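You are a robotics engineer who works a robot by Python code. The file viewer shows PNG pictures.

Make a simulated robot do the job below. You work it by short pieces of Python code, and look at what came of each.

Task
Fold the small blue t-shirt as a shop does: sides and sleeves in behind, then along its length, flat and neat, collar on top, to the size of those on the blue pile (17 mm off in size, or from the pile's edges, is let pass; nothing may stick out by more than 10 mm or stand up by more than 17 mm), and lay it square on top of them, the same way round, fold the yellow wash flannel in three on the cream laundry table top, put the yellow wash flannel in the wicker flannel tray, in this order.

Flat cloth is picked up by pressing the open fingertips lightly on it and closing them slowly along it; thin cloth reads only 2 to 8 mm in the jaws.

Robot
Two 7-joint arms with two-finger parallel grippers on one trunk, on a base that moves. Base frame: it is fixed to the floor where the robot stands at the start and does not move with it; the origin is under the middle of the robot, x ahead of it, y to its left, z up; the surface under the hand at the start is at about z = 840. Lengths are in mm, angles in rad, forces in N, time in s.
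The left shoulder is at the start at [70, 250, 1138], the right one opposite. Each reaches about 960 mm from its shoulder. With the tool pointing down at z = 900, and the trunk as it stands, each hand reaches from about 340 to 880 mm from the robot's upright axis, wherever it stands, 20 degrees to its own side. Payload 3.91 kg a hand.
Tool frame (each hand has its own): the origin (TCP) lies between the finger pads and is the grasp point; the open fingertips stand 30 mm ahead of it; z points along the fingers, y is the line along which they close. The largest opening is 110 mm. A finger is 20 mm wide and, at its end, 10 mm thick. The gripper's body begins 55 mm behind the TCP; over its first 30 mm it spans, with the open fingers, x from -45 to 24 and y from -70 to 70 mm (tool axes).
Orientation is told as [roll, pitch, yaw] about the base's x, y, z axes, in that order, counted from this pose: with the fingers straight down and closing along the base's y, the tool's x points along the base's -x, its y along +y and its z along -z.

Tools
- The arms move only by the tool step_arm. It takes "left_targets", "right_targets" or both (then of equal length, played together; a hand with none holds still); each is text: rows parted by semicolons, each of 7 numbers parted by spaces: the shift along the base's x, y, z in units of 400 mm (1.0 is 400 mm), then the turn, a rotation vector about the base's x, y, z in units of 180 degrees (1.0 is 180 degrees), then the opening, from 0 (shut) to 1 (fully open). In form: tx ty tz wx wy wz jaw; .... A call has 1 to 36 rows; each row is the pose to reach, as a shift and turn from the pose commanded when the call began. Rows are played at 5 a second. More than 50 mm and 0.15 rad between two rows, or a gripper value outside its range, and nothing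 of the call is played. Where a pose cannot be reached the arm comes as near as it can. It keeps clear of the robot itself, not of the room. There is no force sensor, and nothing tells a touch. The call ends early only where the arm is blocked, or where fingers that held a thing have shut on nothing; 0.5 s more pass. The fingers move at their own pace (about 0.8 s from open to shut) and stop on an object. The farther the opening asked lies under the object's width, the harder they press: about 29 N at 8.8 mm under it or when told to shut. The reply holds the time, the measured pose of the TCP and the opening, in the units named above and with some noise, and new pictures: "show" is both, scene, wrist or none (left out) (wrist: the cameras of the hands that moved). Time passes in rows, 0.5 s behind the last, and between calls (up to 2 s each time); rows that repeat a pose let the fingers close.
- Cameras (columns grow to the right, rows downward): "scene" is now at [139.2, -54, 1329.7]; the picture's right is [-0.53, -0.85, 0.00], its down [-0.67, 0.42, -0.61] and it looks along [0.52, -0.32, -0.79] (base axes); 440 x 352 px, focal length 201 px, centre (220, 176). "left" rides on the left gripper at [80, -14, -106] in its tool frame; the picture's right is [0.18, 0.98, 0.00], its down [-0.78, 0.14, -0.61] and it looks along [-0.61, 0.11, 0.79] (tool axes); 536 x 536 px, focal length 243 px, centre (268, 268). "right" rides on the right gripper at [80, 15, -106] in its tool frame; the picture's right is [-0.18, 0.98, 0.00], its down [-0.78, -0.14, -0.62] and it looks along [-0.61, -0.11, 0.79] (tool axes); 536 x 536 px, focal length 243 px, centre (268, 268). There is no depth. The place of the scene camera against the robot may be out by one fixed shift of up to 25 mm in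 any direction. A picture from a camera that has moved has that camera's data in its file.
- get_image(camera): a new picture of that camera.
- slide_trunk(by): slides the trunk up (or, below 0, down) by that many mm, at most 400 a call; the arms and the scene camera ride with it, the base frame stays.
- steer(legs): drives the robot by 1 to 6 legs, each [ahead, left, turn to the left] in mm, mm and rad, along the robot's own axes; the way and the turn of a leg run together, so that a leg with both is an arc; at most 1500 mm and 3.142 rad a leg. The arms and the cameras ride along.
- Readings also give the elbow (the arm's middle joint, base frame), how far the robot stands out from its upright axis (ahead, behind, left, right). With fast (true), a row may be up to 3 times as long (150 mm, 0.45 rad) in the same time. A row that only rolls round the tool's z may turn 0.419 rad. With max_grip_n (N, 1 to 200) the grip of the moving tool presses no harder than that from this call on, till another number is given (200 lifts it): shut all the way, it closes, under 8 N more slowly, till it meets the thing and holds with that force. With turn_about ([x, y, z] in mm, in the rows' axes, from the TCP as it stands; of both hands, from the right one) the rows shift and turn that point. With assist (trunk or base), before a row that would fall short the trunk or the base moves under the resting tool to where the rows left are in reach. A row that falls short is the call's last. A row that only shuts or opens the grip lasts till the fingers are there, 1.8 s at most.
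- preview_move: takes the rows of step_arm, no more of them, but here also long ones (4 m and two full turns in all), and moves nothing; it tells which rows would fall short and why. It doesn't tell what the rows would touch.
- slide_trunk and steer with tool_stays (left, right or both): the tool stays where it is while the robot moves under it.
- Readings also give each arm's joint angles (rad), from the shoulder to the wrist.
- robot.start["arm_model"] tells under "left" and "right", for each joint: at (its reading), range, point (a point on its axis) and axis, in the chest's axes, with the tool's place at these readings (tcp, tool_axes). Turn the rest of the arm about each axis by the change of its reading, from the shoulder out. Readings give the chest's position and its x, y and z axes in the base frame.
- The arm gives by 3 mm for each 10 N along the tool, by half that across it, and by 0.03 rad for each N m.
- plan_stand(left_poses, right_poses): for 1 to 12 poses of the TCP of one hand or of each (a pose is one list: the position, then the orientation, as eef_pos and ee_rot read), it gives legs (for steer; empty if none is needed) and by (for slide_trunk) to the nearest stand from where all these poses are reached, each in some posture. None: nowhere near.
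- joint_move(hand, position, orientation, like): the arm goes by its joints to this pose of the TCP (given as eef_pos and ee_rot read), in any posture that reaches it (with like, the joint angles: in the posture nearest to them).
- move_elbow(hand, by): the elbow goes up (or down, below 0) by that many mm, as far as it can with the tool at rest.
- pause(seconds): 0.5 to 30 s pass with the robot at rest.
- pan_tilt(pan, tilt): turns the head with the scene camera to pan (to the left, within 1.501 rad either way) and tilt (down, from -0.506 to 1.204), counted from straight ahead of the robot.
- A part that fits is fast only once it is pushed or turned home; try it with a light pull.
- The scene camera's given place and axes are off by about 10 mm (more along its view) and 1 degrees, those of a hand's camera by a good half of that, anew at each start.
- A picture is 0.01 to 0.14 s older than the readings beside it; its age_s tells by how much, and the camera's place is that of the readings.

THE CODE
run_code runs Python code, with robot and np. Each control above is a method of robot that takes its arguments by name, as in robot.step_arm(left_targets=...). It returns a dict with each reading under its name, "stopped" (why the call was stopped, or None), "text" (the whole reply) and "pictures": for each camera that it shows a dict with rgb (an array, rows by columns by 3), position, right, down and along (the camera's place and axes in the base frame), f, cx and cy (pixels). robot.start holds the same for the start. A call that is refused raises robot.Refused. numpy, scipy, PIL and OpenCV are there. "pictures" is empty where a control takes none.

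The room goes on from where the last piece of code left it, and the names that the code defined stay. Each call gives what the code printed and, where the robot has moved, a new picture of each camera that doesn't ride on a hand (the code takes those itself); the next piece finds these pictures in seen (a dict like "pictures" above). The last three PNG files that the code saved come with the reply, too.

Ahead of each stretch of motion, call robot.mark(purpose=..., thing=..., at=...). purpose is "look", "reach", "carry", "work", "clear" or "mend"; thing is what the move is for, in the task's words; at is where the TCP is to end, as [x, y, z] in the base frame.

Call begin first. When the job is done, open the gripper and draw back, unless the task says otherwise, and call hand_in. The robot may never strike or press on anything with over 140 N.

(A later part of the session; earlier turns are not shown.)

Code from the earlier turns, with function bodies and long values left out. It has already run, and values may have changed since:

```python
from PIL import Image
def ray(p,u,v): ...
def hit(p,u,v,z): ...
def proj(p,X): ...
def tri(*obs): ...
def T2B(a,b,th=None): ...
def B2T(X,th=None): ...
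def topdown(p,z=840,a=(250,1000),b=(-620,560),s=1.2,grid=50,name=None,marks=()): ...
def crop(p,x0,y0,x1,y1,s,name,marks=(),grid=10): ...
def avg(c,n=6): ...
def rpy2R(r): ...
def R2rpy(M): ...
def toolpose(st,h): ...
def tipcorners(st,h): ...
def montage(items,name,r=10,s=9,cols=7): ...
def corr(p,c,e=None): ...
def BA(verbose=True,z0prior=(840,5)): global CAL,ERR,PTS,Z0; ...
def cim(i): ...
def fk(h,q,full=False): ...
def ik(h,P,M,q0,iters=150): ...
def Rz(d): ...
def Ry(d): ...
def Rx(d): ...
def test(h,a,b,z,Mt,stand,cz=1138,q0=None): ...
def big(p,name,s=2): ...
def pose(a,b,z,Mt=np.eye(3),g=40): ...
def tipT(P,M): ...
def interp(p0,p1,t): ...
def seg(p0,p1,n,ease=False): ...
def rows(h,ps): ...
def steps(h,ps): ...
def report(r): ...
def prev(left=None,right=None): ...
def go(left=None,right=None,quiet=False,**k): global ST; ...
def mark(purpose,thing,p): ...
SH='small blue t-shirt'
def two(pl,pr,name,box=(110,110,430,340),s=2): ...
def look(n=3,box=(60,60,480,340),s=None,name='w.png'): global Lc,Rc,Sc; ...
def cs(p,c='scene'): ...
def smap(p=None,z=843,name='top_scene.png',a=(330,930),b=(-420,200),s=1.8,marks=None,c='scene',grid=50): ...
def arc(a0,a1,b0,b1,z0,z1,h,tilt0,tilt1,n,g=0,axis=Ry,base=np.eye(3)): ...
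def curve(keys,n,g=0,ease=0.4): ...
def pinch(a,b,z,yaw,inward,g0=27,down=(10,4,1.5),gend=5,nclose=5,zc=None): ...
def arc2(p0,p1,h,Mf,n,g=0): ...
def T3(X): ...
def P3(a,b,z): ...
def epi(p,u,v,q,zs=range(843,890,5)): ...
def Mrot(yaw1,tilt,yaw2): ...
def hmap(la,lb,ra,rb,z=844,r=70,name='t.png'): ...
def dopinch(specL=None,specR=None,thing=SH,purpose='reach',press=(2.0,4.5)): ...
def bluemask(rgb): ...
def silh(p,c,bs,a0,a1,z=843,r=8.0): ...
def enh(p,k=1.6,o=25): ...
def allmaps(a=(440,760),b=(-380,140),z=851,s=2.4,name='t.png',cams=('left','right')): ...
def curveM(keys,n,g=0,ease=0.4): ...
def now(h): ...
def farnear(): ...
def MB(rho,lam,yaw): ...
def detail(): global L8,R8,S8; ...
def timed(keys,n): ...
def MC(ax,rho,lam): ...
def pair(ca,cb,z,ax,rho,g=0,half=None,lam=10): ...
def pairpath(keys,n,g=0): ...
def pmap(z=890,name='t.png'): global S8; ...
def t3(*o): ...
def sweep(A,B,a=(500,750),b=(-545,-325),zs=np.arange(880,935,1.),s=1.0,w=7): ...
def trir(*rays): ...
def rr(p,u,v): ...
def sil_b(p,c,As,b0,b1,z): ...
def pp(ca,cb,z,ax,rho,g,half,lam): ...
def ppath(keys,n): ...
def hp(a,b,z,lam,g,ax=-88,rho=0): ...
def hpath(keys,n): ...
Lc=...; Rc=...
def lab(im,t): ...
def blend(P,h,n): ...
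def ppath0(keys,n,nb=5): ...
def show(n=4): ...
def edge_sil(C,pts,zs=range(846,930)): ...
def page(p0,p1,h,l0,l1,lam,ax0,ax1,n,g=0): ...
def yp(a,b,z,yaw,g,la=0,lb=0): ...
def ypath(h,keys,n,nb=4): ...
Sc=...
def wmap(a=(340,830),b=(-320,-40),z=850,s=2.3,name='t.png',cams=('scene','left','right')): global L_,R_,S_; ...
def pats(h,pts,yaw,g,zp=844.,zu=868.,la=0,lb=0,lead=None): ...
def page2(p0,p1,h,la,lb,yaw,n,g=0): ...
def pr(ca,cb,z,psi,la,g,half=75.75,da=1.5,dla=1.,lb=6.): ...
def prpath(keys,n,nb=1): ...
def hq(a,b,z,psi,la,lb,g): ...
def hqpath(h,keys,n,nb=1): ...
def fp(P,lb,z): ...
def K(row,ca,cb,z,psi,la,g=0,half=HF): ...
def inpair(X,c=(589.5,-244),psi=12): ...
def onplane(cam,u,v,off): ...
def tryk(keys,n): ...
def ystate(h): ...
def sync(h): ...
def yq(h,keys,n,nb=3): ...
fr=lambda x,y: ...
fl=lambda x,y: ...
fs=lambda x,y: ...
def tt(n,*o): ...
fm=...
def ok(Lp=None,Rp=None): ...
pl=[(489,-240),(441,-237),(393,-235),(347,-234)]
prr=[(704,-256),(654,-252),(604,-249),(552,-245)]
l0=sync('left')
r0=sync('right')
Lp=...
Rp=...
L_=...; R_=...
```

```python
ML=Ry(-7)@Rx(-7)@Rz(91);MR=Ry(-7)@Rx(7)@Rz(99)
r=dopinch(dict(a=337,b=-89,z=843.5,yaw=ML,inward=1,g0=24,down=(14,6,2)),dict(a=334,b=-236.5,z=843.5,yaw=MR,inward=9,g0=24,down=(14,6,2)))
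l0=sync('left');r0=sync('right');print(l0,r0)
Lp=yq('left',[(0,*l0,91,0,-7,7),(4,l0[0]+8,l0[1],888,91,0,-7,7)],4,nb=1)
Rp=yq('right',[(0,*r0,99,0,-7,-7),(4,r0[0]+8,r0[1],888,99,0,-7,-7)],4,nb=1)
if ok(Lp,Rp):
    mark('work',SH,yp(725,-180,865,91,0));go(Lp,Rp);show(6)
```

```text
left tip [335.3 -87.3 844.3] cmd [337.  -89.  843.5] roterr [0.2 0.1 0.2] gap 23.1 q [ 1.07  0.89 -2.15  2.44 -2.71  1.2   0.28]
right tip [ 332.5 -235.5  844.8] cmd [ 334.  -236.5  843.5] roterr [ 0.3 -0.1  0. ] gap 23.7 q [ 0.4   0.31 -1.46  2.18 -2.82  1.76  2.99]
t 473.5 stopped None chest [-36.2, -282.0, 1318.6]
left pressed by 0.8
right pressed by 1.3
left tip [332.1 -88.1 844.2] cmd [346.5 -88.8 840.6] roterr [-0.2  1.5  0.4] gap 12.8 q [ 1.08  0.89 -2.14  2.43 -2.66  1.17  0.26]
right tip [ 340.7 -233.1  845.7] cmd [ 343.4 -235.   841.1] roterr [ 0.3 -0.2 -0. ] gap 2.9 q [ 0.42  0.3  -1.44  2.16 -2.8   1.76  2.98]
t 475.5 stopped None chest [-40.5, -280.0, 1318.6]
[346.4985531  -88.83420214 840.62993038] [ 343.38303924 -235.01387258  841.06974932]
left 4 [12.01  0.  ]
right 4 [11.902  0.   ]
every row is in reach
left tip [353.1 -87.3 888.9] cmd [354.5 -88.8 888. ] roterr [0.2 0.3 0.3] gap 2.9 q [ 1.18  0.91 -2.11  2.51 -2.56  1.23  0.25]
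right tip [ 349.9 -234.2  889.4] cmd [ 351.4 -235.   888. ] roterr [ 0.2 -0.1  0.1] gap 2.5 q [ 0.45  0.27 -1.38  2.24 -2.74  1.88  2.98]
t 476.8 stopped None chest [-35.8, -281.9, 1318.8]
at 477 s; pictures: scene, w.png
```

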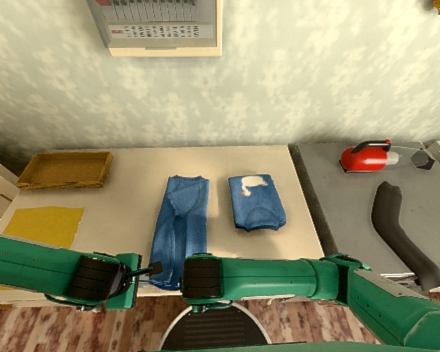

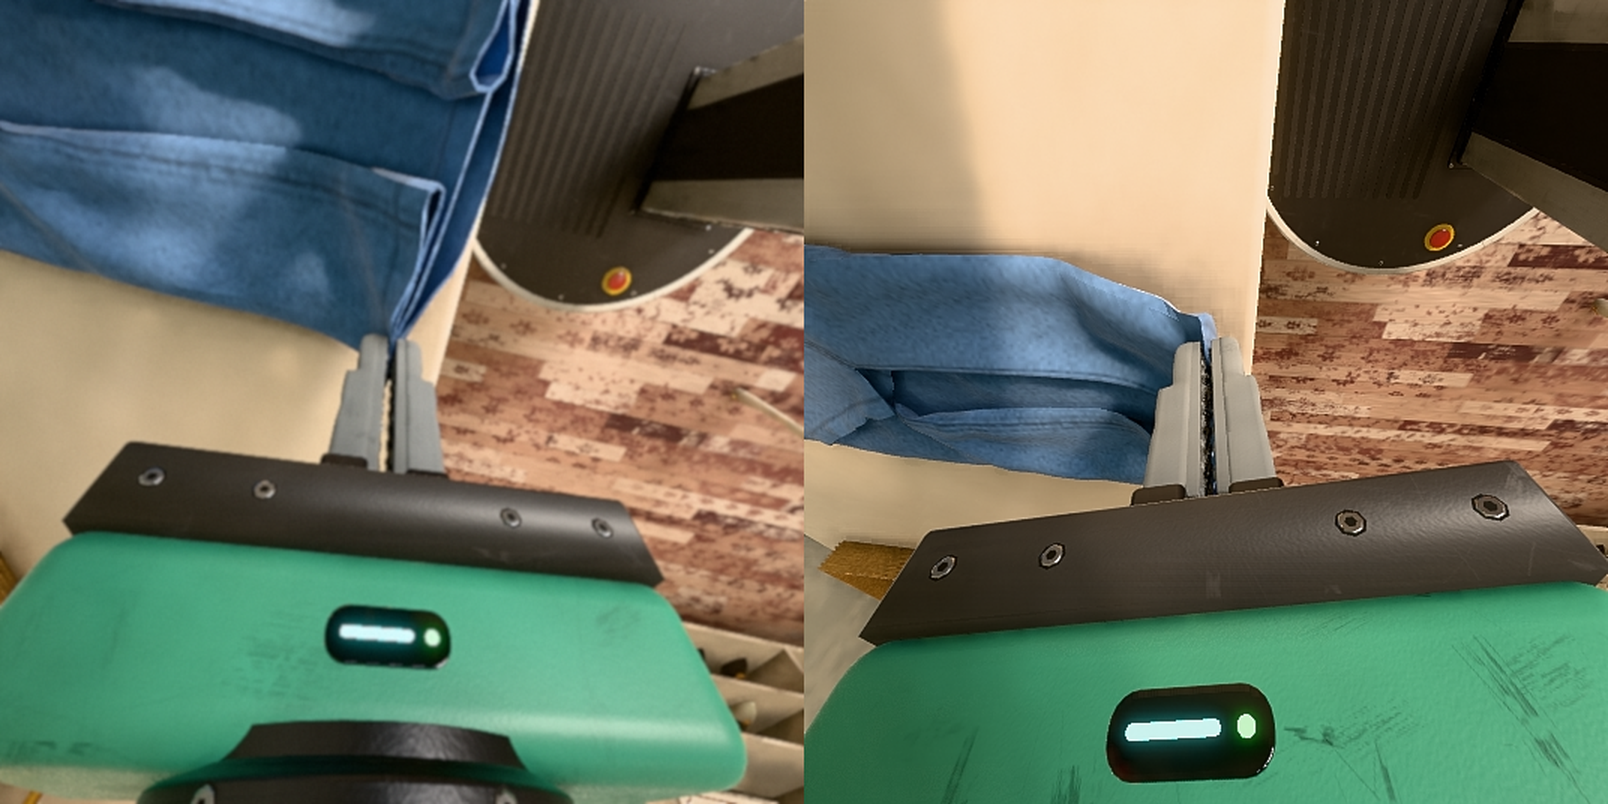

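```python
l0=sync('left');r0=sync('right')
def arc(p0,p1,yw0,yw1,lb):
    s=[0,4,9,14,19,24,28];u=[0,.075,.27,.52,.76,.93,1.];z=[888,935,980,995,972,922,880];la=[-7,-6,-2,5,13,20,24]
    return [(s[i],p0[0]+(p1[0]-p0[0])*u[i],p0[1]+(p1[1]-p0[1])*u[i],z[i],yw0+(yw1-yw0)*u[i],0,la[i],lb) for i in range(7)]
Lp=yq('left',arc(l0,(727,-109.3),91,86,7),28,nb=1);Rp=yq('right',arc(r0,(706,-254.3),99,91,-7),28,nb=1)
if ok(Lp,Rp):
    go(Lp,Rp);show(6);wmap(a=(490,790),b=(-310,-50),z=851,s=2.1)
```

```text
left 28 [20.337  0.029]
right 28 [19.423  0.03 ]
left hand would fall short: row 1, 2, 3, 4, 5 (row 1: joint 4 at its end (1 is at the shoulder); short by 8.0 mm and 0.0 rad; another posture of the arm reaches the last pose; with assist the robot looks for a place from which the rows are in reach)
at 477 s; pictures: scene
```

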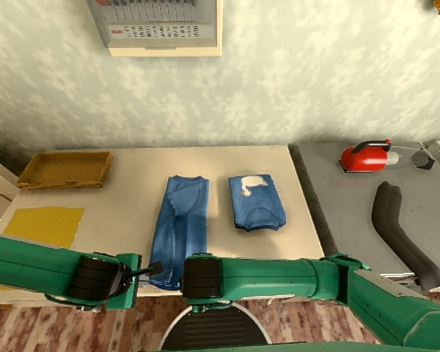

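```python
def arc(p0,p1,yw0,yw1,lb):
    s=[0,4,9,14,19,24,28];u=[0,.085,.27,.52,.76,.93,1.];z=[888,932,980,995,972,922,880];la=[-7,2,4,8,14,20,24]
    return [(s[i],p0[0]+(p1[0]-p0[0])*u[i],p0[1]+(p1[1]-p0[1])*u[i],z[i],yw0+(yw1-yw0)*u[i],0,la[i],lb) for i in range(7)]
Lp=yq('left',arc(l0,(727,-109.3),91,86,7),28,nb=1);Rp=yq('right',arc(r0,(706,-254.3),99,91,-7),28,nb=1)
if ok(Lp,Rp):
    go(Lp,Rp);show(6);wmap(a=(490,790),b=(-310,-50),z=851,s=2.1)
```

```text
left 28 [20.112  0.052]
right 28 [19.193  0.053]
every row is in reach
left tip [ 725.6 -108.8  880.4] cmd [ 727.  -109.3  880. ] roterr [ 0.2 -0.2  0.1] gap 2.9 q [ 1.32  0.34 -1.79  0.94 -1.26  1.47 -1.08]
right tip [ 704.8 -253.8  880.7] cmd [ 706.  -254.3  880. ] roterr [ 0.1 -0.3  0.1] gap 2.5 q [ 1.04  0.05 -1.15  0.87 -1.84  1.71  2.33]
t 483.0 stopped None chest [-33.4, -283.7, 1318.3]
at 483 s; pictures: scene, w.png, t.png
```

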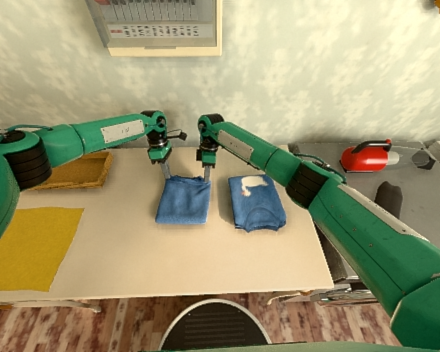

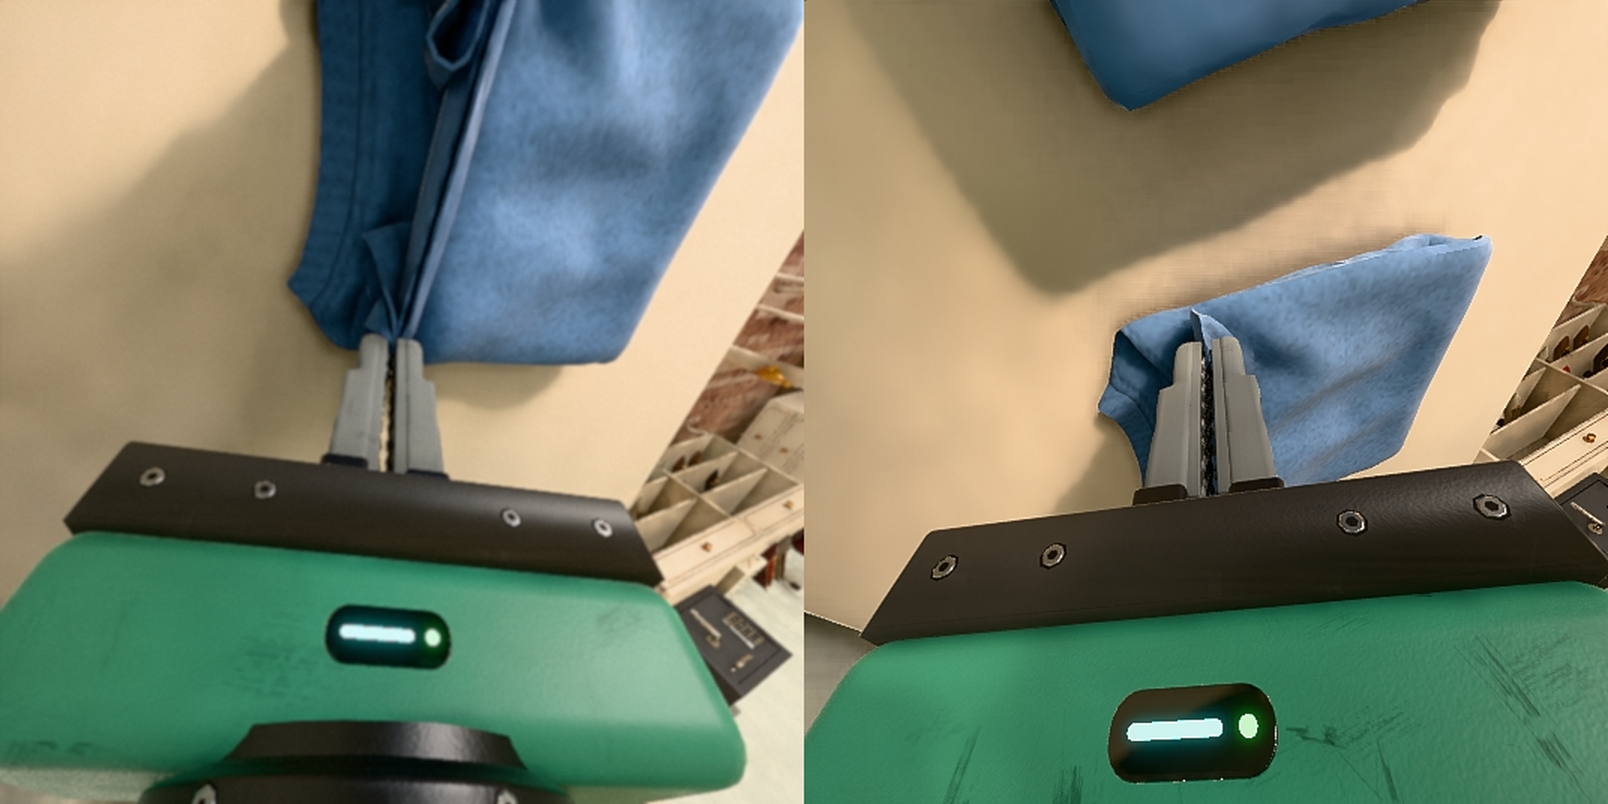

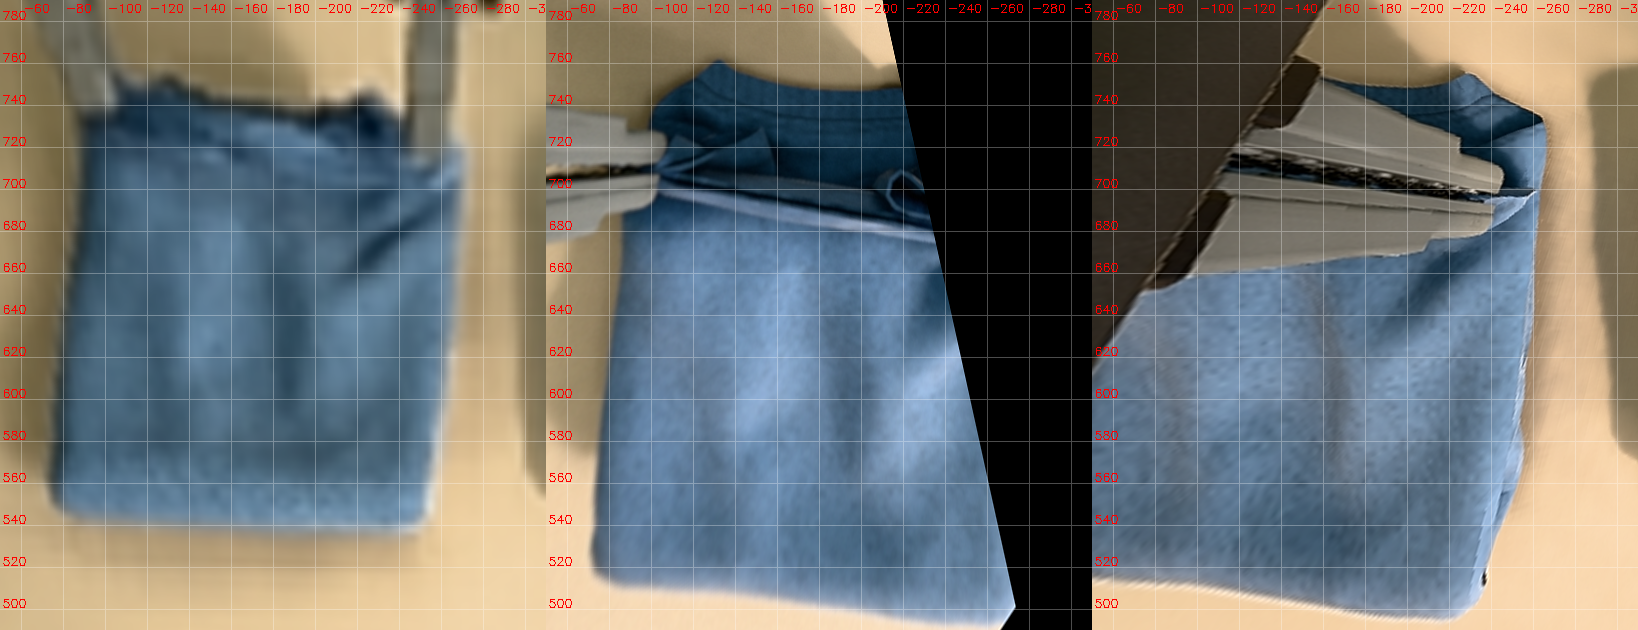

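```python
l0=sync('left');r0=sync('right')
Lp=yq('left',[(0,*l0,86,0,24,7),(2,732,-109.8,871,86,0,25,7),(4,733,-109.8,862,86,0,25,7),(6,737,-110,860,86,12,24,7),(8,749,-111,862,86,20,20,7),(11,750,-111,895,86,18,14,7),(17,600,-98,905,88,14,3,7),(20,548,-92,885,88,14,0,7)],20,nb=1)
Rp=yq('right',[(0,*r0,91,0,24,-7),(2,711,-254.8,871,91,0,25,-7),(4,712,-254.8,860,91,0,25,-7),(6,716,-255,858,91,12,24,-7),(8,731,-256,860,91,20,19,-7),(11,733,-256,895,91,18,13,-7),(17,592,-245,905,92,14,3,-7),(20,540,-240,885,93,14,0,-7)],20,nb=1)
if ok(Lp,Rp):
    mark('work',SH,Rp[3]);go(Lp[:11],Rp[:11]);show(6);wmap(a=(490,790),b=(-310,-50),z=853,s=2.1)
```

```text
left 20 [34.45  0.04]
right 20 [32.212  0.05 ]
every row is in reach
left tip [ 748.9 -109.5  895. ] cmd [ 750. -111.  895.] roterr [0.1 0.2 0.1] gap 17.4 q [ 1.38  0.39 -1.81  1.06 -1.32  1.33 -1.02]
right tip [ 731.7 -255.   895.2] cmd [ 733. -256.  895.] roterr [ 0.1 -0.1  0. ] gap 17.1 q [ 1.06  0.11 -1.18  1.01 -1.92  1.61  2.38]
t 485.8 stopped None chest [-32.9, -283.9, 1318.6]
at 486 s; pictures: scene, w.png, t.png
```

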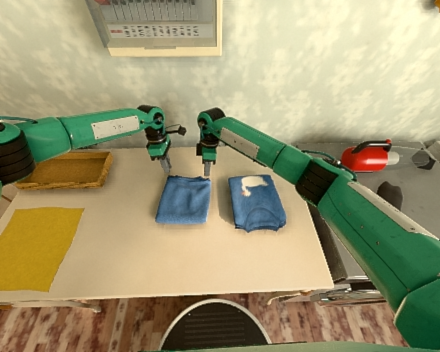

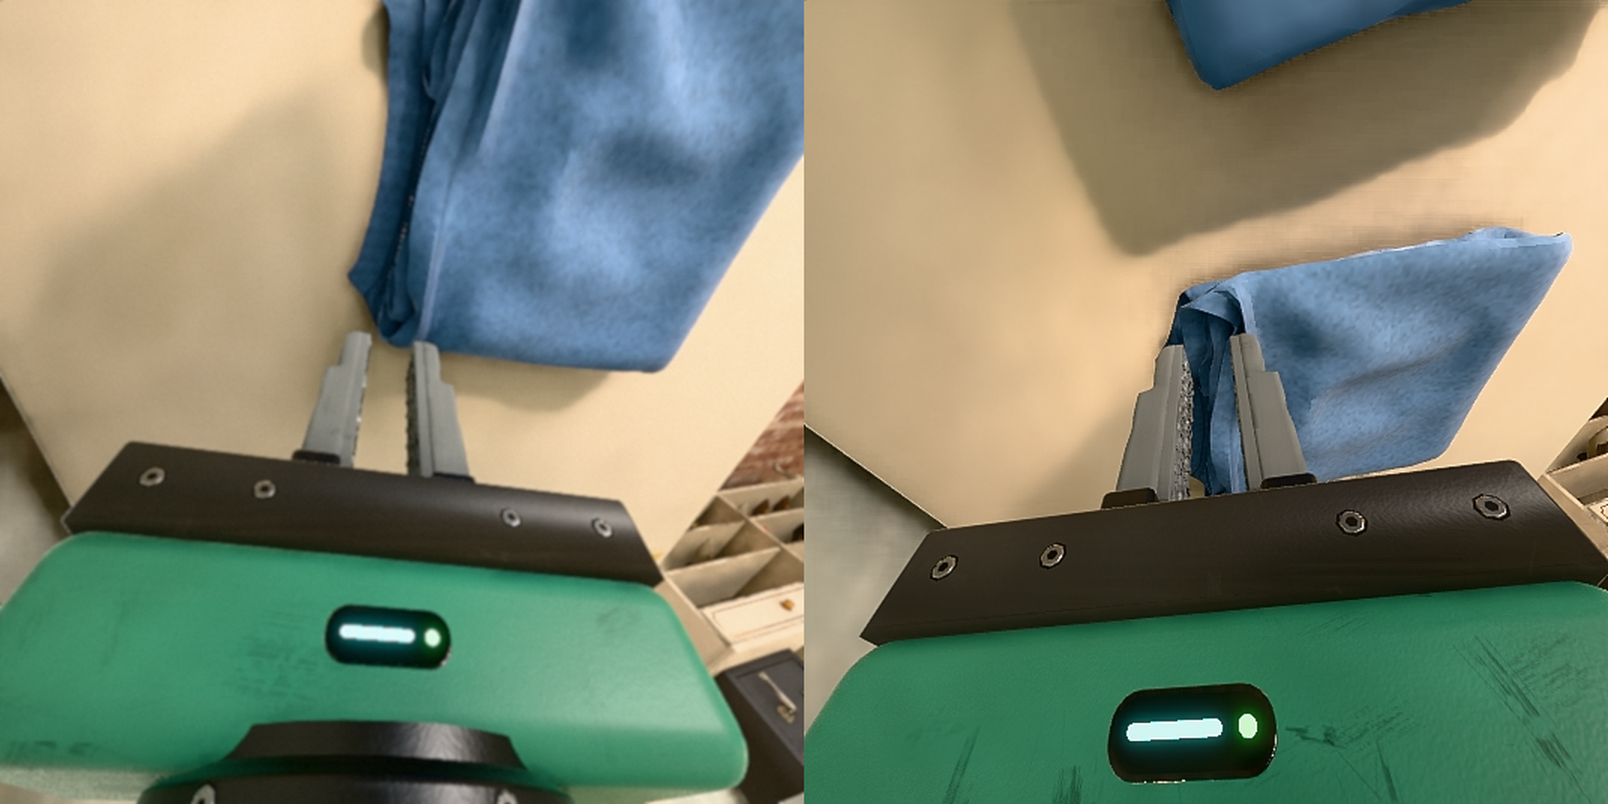

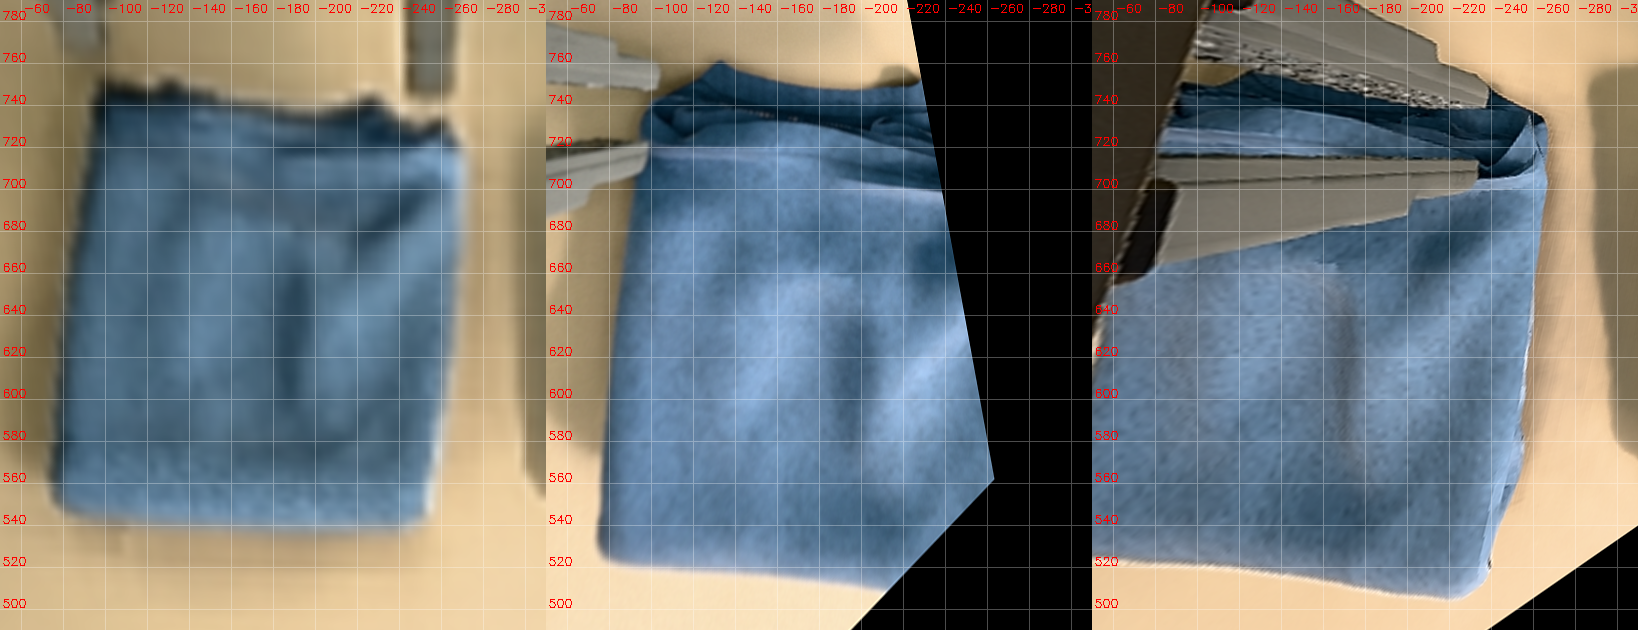

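```python
l0=sync('left')
pl=[(540,-240),(541,-210),(542,-180),(544,-150),(545,-120),(547,-92)]
Lp=yq('left',[(0,*l0,86,18,14,7),(3,690,-125,912,86,14,10,5),(8,570,-210,912,87,8,2,0),(11,540,-240,884,87,8,0,0)],11,nb=1)
P=[]
for i,(a,b) in enumerate(pl):
    if i: P+=[yp(pl[i-1][0],pl[i-1][1]+3,870,87,8),yp(a,b-6,882,87,8)]
    P+=[yp(a,b,864,87,8),yp(a,b,850,87,8),yp(a,b,848,87,8)]
P+=[yp(548,-92,866,87,10)]
P2=yq('left',[(0,548,-92,866,87,10,0,0),(2,575,-94,893,87,18,2,2),(7,700,-108,900,84,30,8,7),(9,730,-112,890,82,34,10,7)],9,nb=1e-9)
if ok(Lp+P[:18]):
    mark('work',SH,P[2]);go(Lp+P[:18],quiet=True)
    if ok(P[18:]+P2):
        go(P[18:]+P2);show(8);wmap(a=(490,790),b=(-310,-50),z=852,s=2.1)
```

```text
left 29 [35.107  0.039]
every row is in reach
left 20 [29.413  0.033]
every row is in reach
left tip [ 728.8 -111.2  890.1] cmd [ 730. -112.  890.] roterr [0.2 0.2 0.2] gap 32.5 q [ 1.42  0.45 -1.9   1.23 -1.35  1.2  -0.99]
right tip [ 731.6 -255.2  895. ] cmd [ 733. -256.  895.] roterr [ 0.1 -0.1  0. ] gap 17.1 q [ 1.06  0.11 -1.18  1.01 -1.92  1.61  2.39]
t 496.4 stopped None chest [-32.8, -284.0, 1318.0]
at 496 s; pictures: scene, w.png, t.png
```

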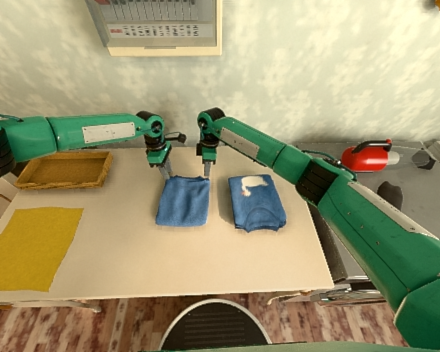

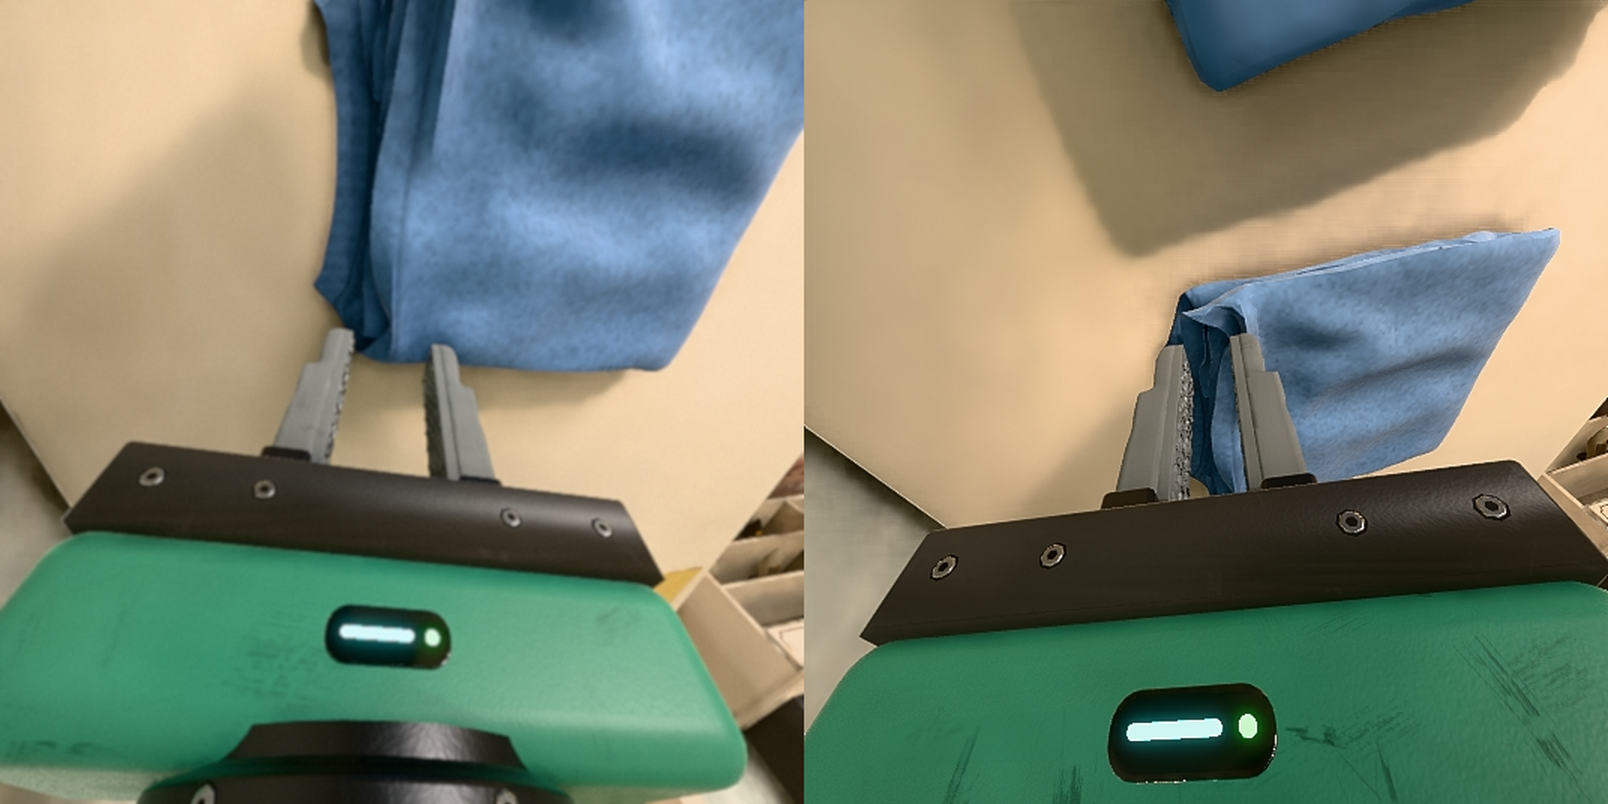

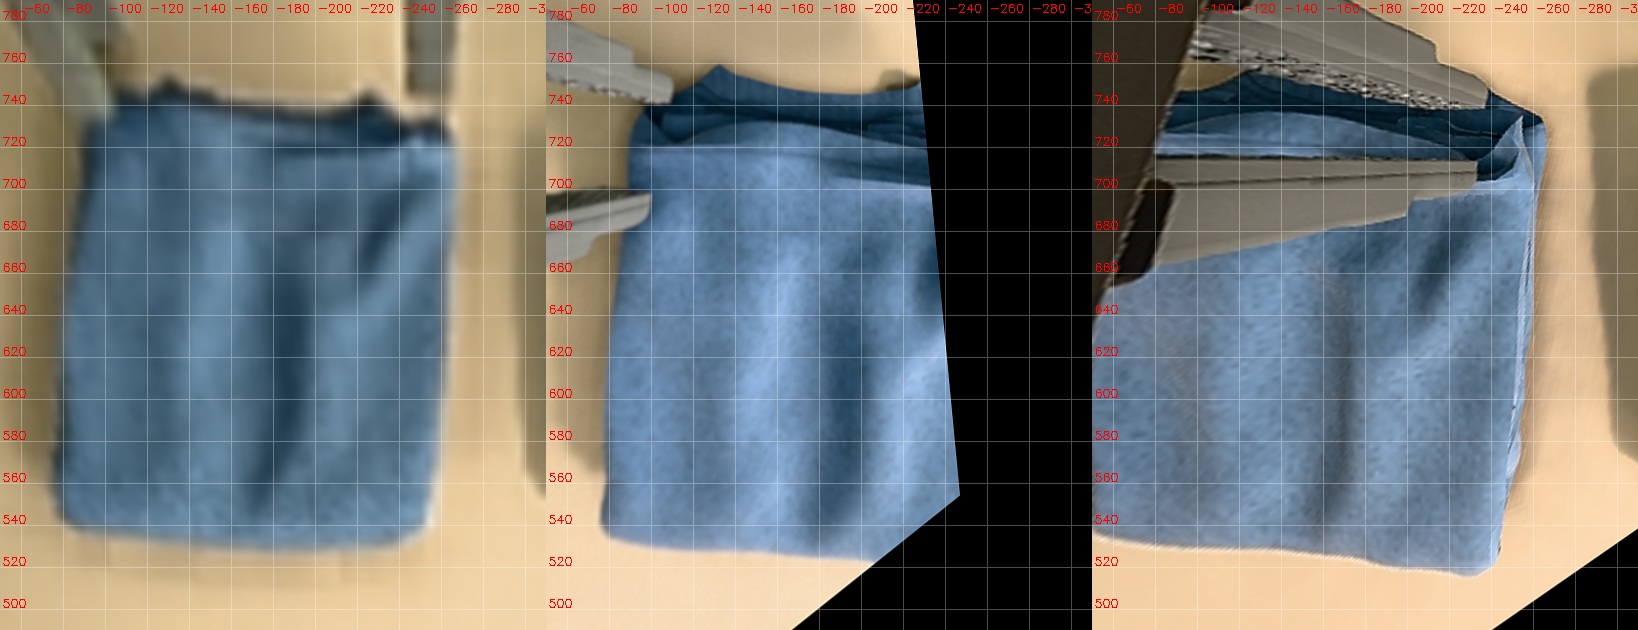

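```python
a=Image.fromarray(Lc['rgb']).crop((190,130,320,270)).resize((836,900),Image.LANCZOS).point(lambda p:int(255*(p/255)**0.6))
b=Image.fromarray(Rc['rgb']).crop((215,160,345,300)).resize((836,900),Image.LANCZOS).point(lambda p:int(255*(p/255)**0.65))
Image.fromarray(np.hstack([np.array(a),np.array(b)])).save('w.png')
Image.fromarray(Sc['rgb']).crop((150,165,220,235)).resize((1050,1050),Image.LANCZOS).save('s.png')
Image.fromarray(np.hstack([topdown(L_,z=848,a=(680,780),b=(-160,-60),s=8,grid=10),topdown(R_,z=848,a=(680,780),b=(-300,-200),s=8,grid=10)])).point(lambda p:int(255*(p/255)**0.7)).save('t.png')
print(T3(L_['position']),T3(R_['position']))
```

```text
[ 751.5 -179.5 1033.6] [ 748.6 -346.3 1009.6]
at 496 s; pictures: w.png, s.png, t.png
```

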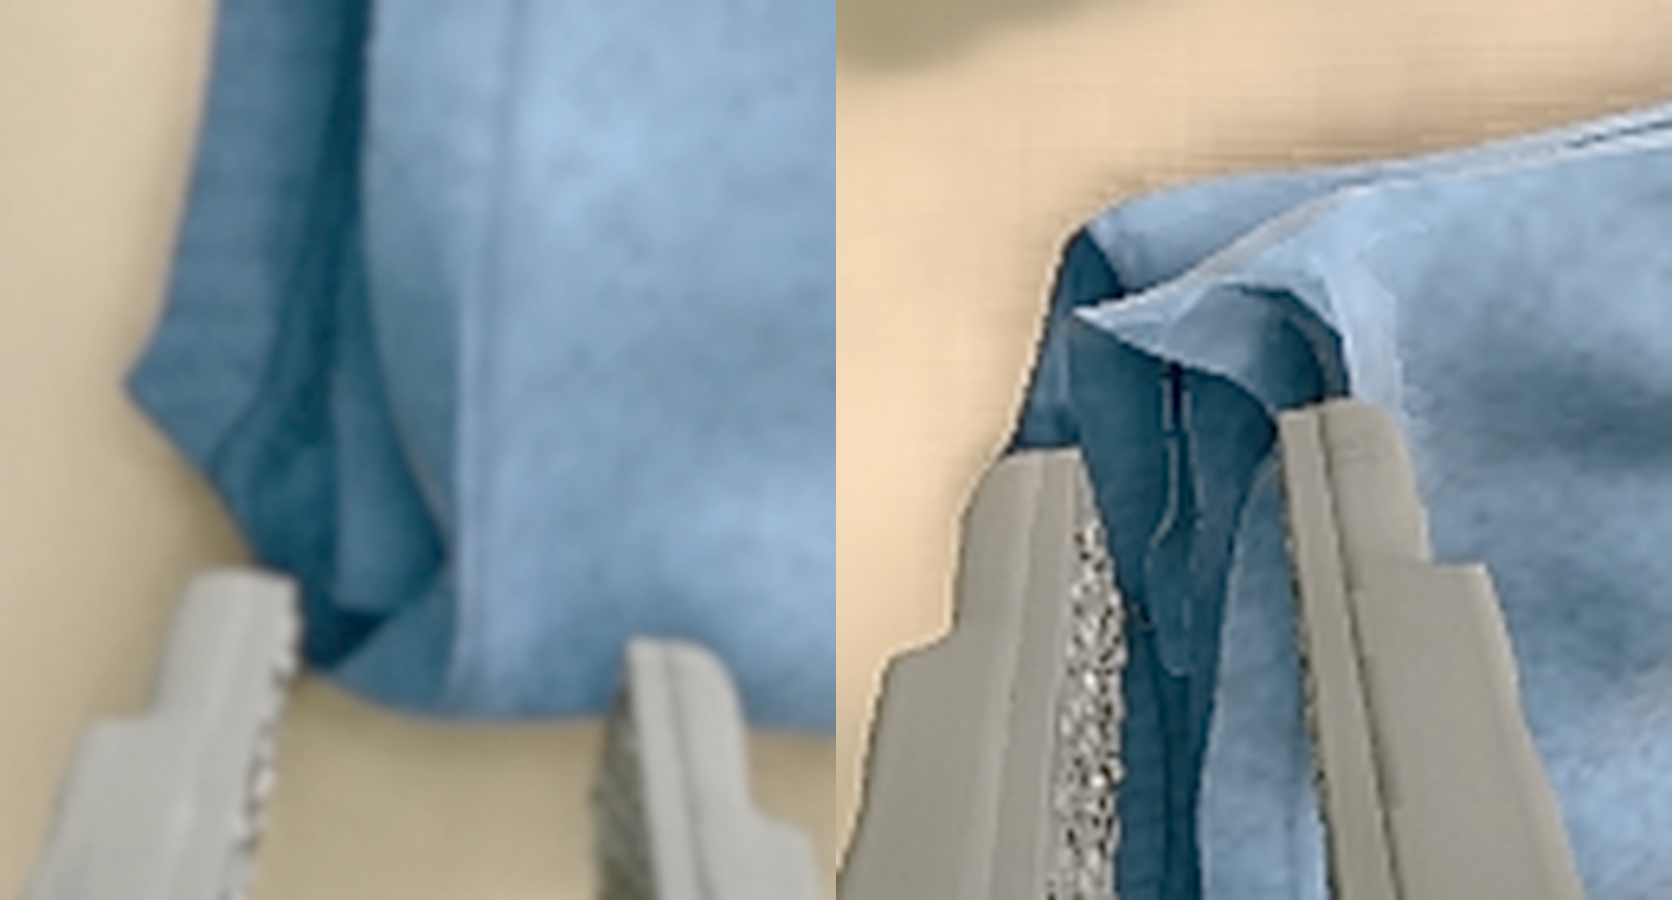

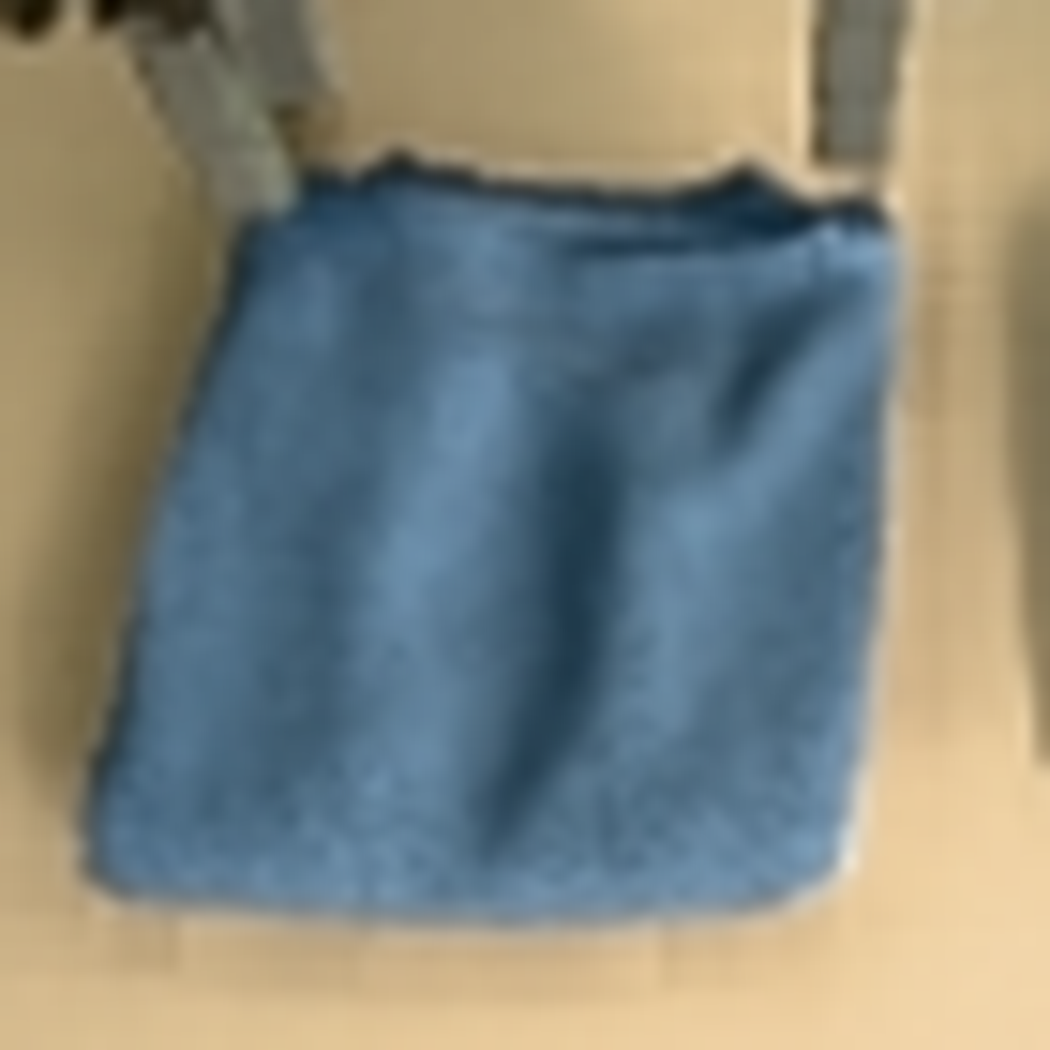

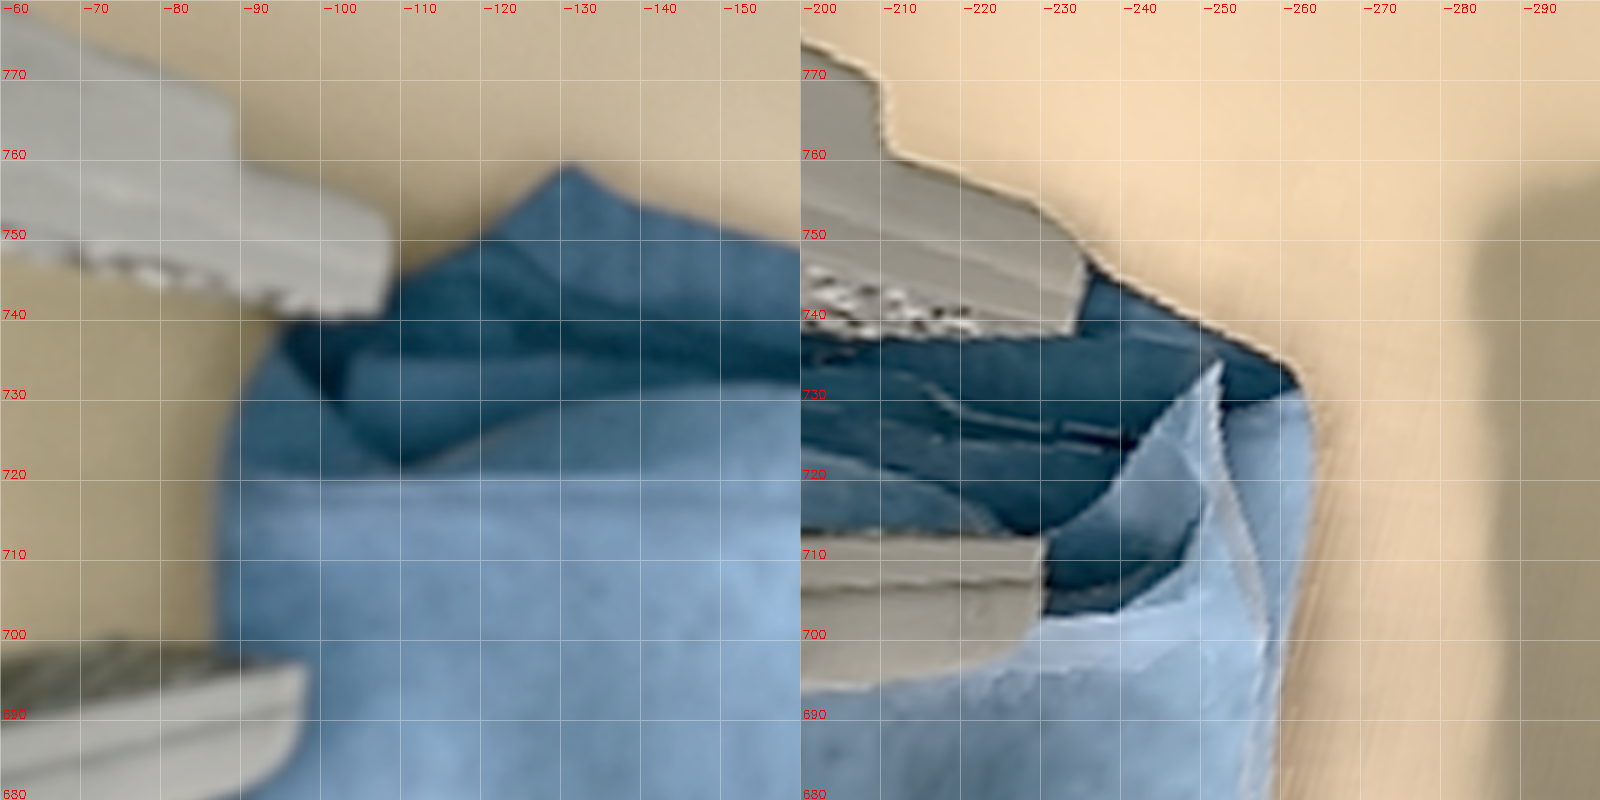

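```python
PS=-5.;UU=np.array([np.cos(np.radians(PS)),np.sin(np.radians(PS))])
def th(g): return min(24.,np.degrees(np.arcsin(10/(g+10))))
def byouter(Po,z,g,la,lb): 
    c=np.array(Po)-g/2*np.cos(np.radians(la))*UU;return hq(*c,z,PS-0.5,la,lb,g)
def byinner(Pi,z,g,la,lb,gg=None):
    c=np.array(Pi)+g/2*np.cos(np.radians(la))*UU;return hq(*c,z,PS-0.5,la,lb,g if gg is None else gg)
OL=(755.5,-110.5);OR=(750,-255.5);GL=35.;GR=43.
def desc(O,G,lb): return [byouter(O,z,G+dg,th(G),lb) for z,dg in ((886,10),(877,9),(867,5),(858,1),(851,0),(846.5,0))]
Lp=desc(OL,GL,7);Rp=desc(OR,GR,-7)
if ok(Lp,Rp):
    mark('reach',SH,Rp[-1]);r=go(Lp,Rp);show(6)
    a=Image.fromarray(Lc['rgb']).crop((190,130,330,280)).resize((840,900),Image.LANCZOS).point(lambda p:int(255*(p/255)**0.6))
    b=Image.fromarray(Rc['rgb']).crop((200,150,340,300)).resize((840,900),Image.LANCZOS).point(lambda p:int(255*(p/255)**0.65))
    Image.fromarray(np.hstack([np.array(a),np.array(b)])).save('z.png')
```

```text
left 6 [10.188  0.094]
right 6 [13.775  0.103]
every row is in reach
left tip [ 737.3 -108.   851. ] cmd [ 738.5 -109.   846.5] roterr [ 0.4 -0.1  0.2] gap 35.2 q [ 1.35  0.36 -1.9   1.04 -1.31  1.24 -1.03]
right tip [ 727.3 -252.5  851.7] cmd [ 729.  -253.7  846.5] roterr [ 0.1 -0.4 -0.2] gap 43.9 q [ 1.    0.11 -1.2   0.99 -1.98  1.5   2.46]
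t 497.8 stopped None chest [-35.8, -283.1, 1318.5]
at 498 s; pictures: scene, w.png, z.png
```

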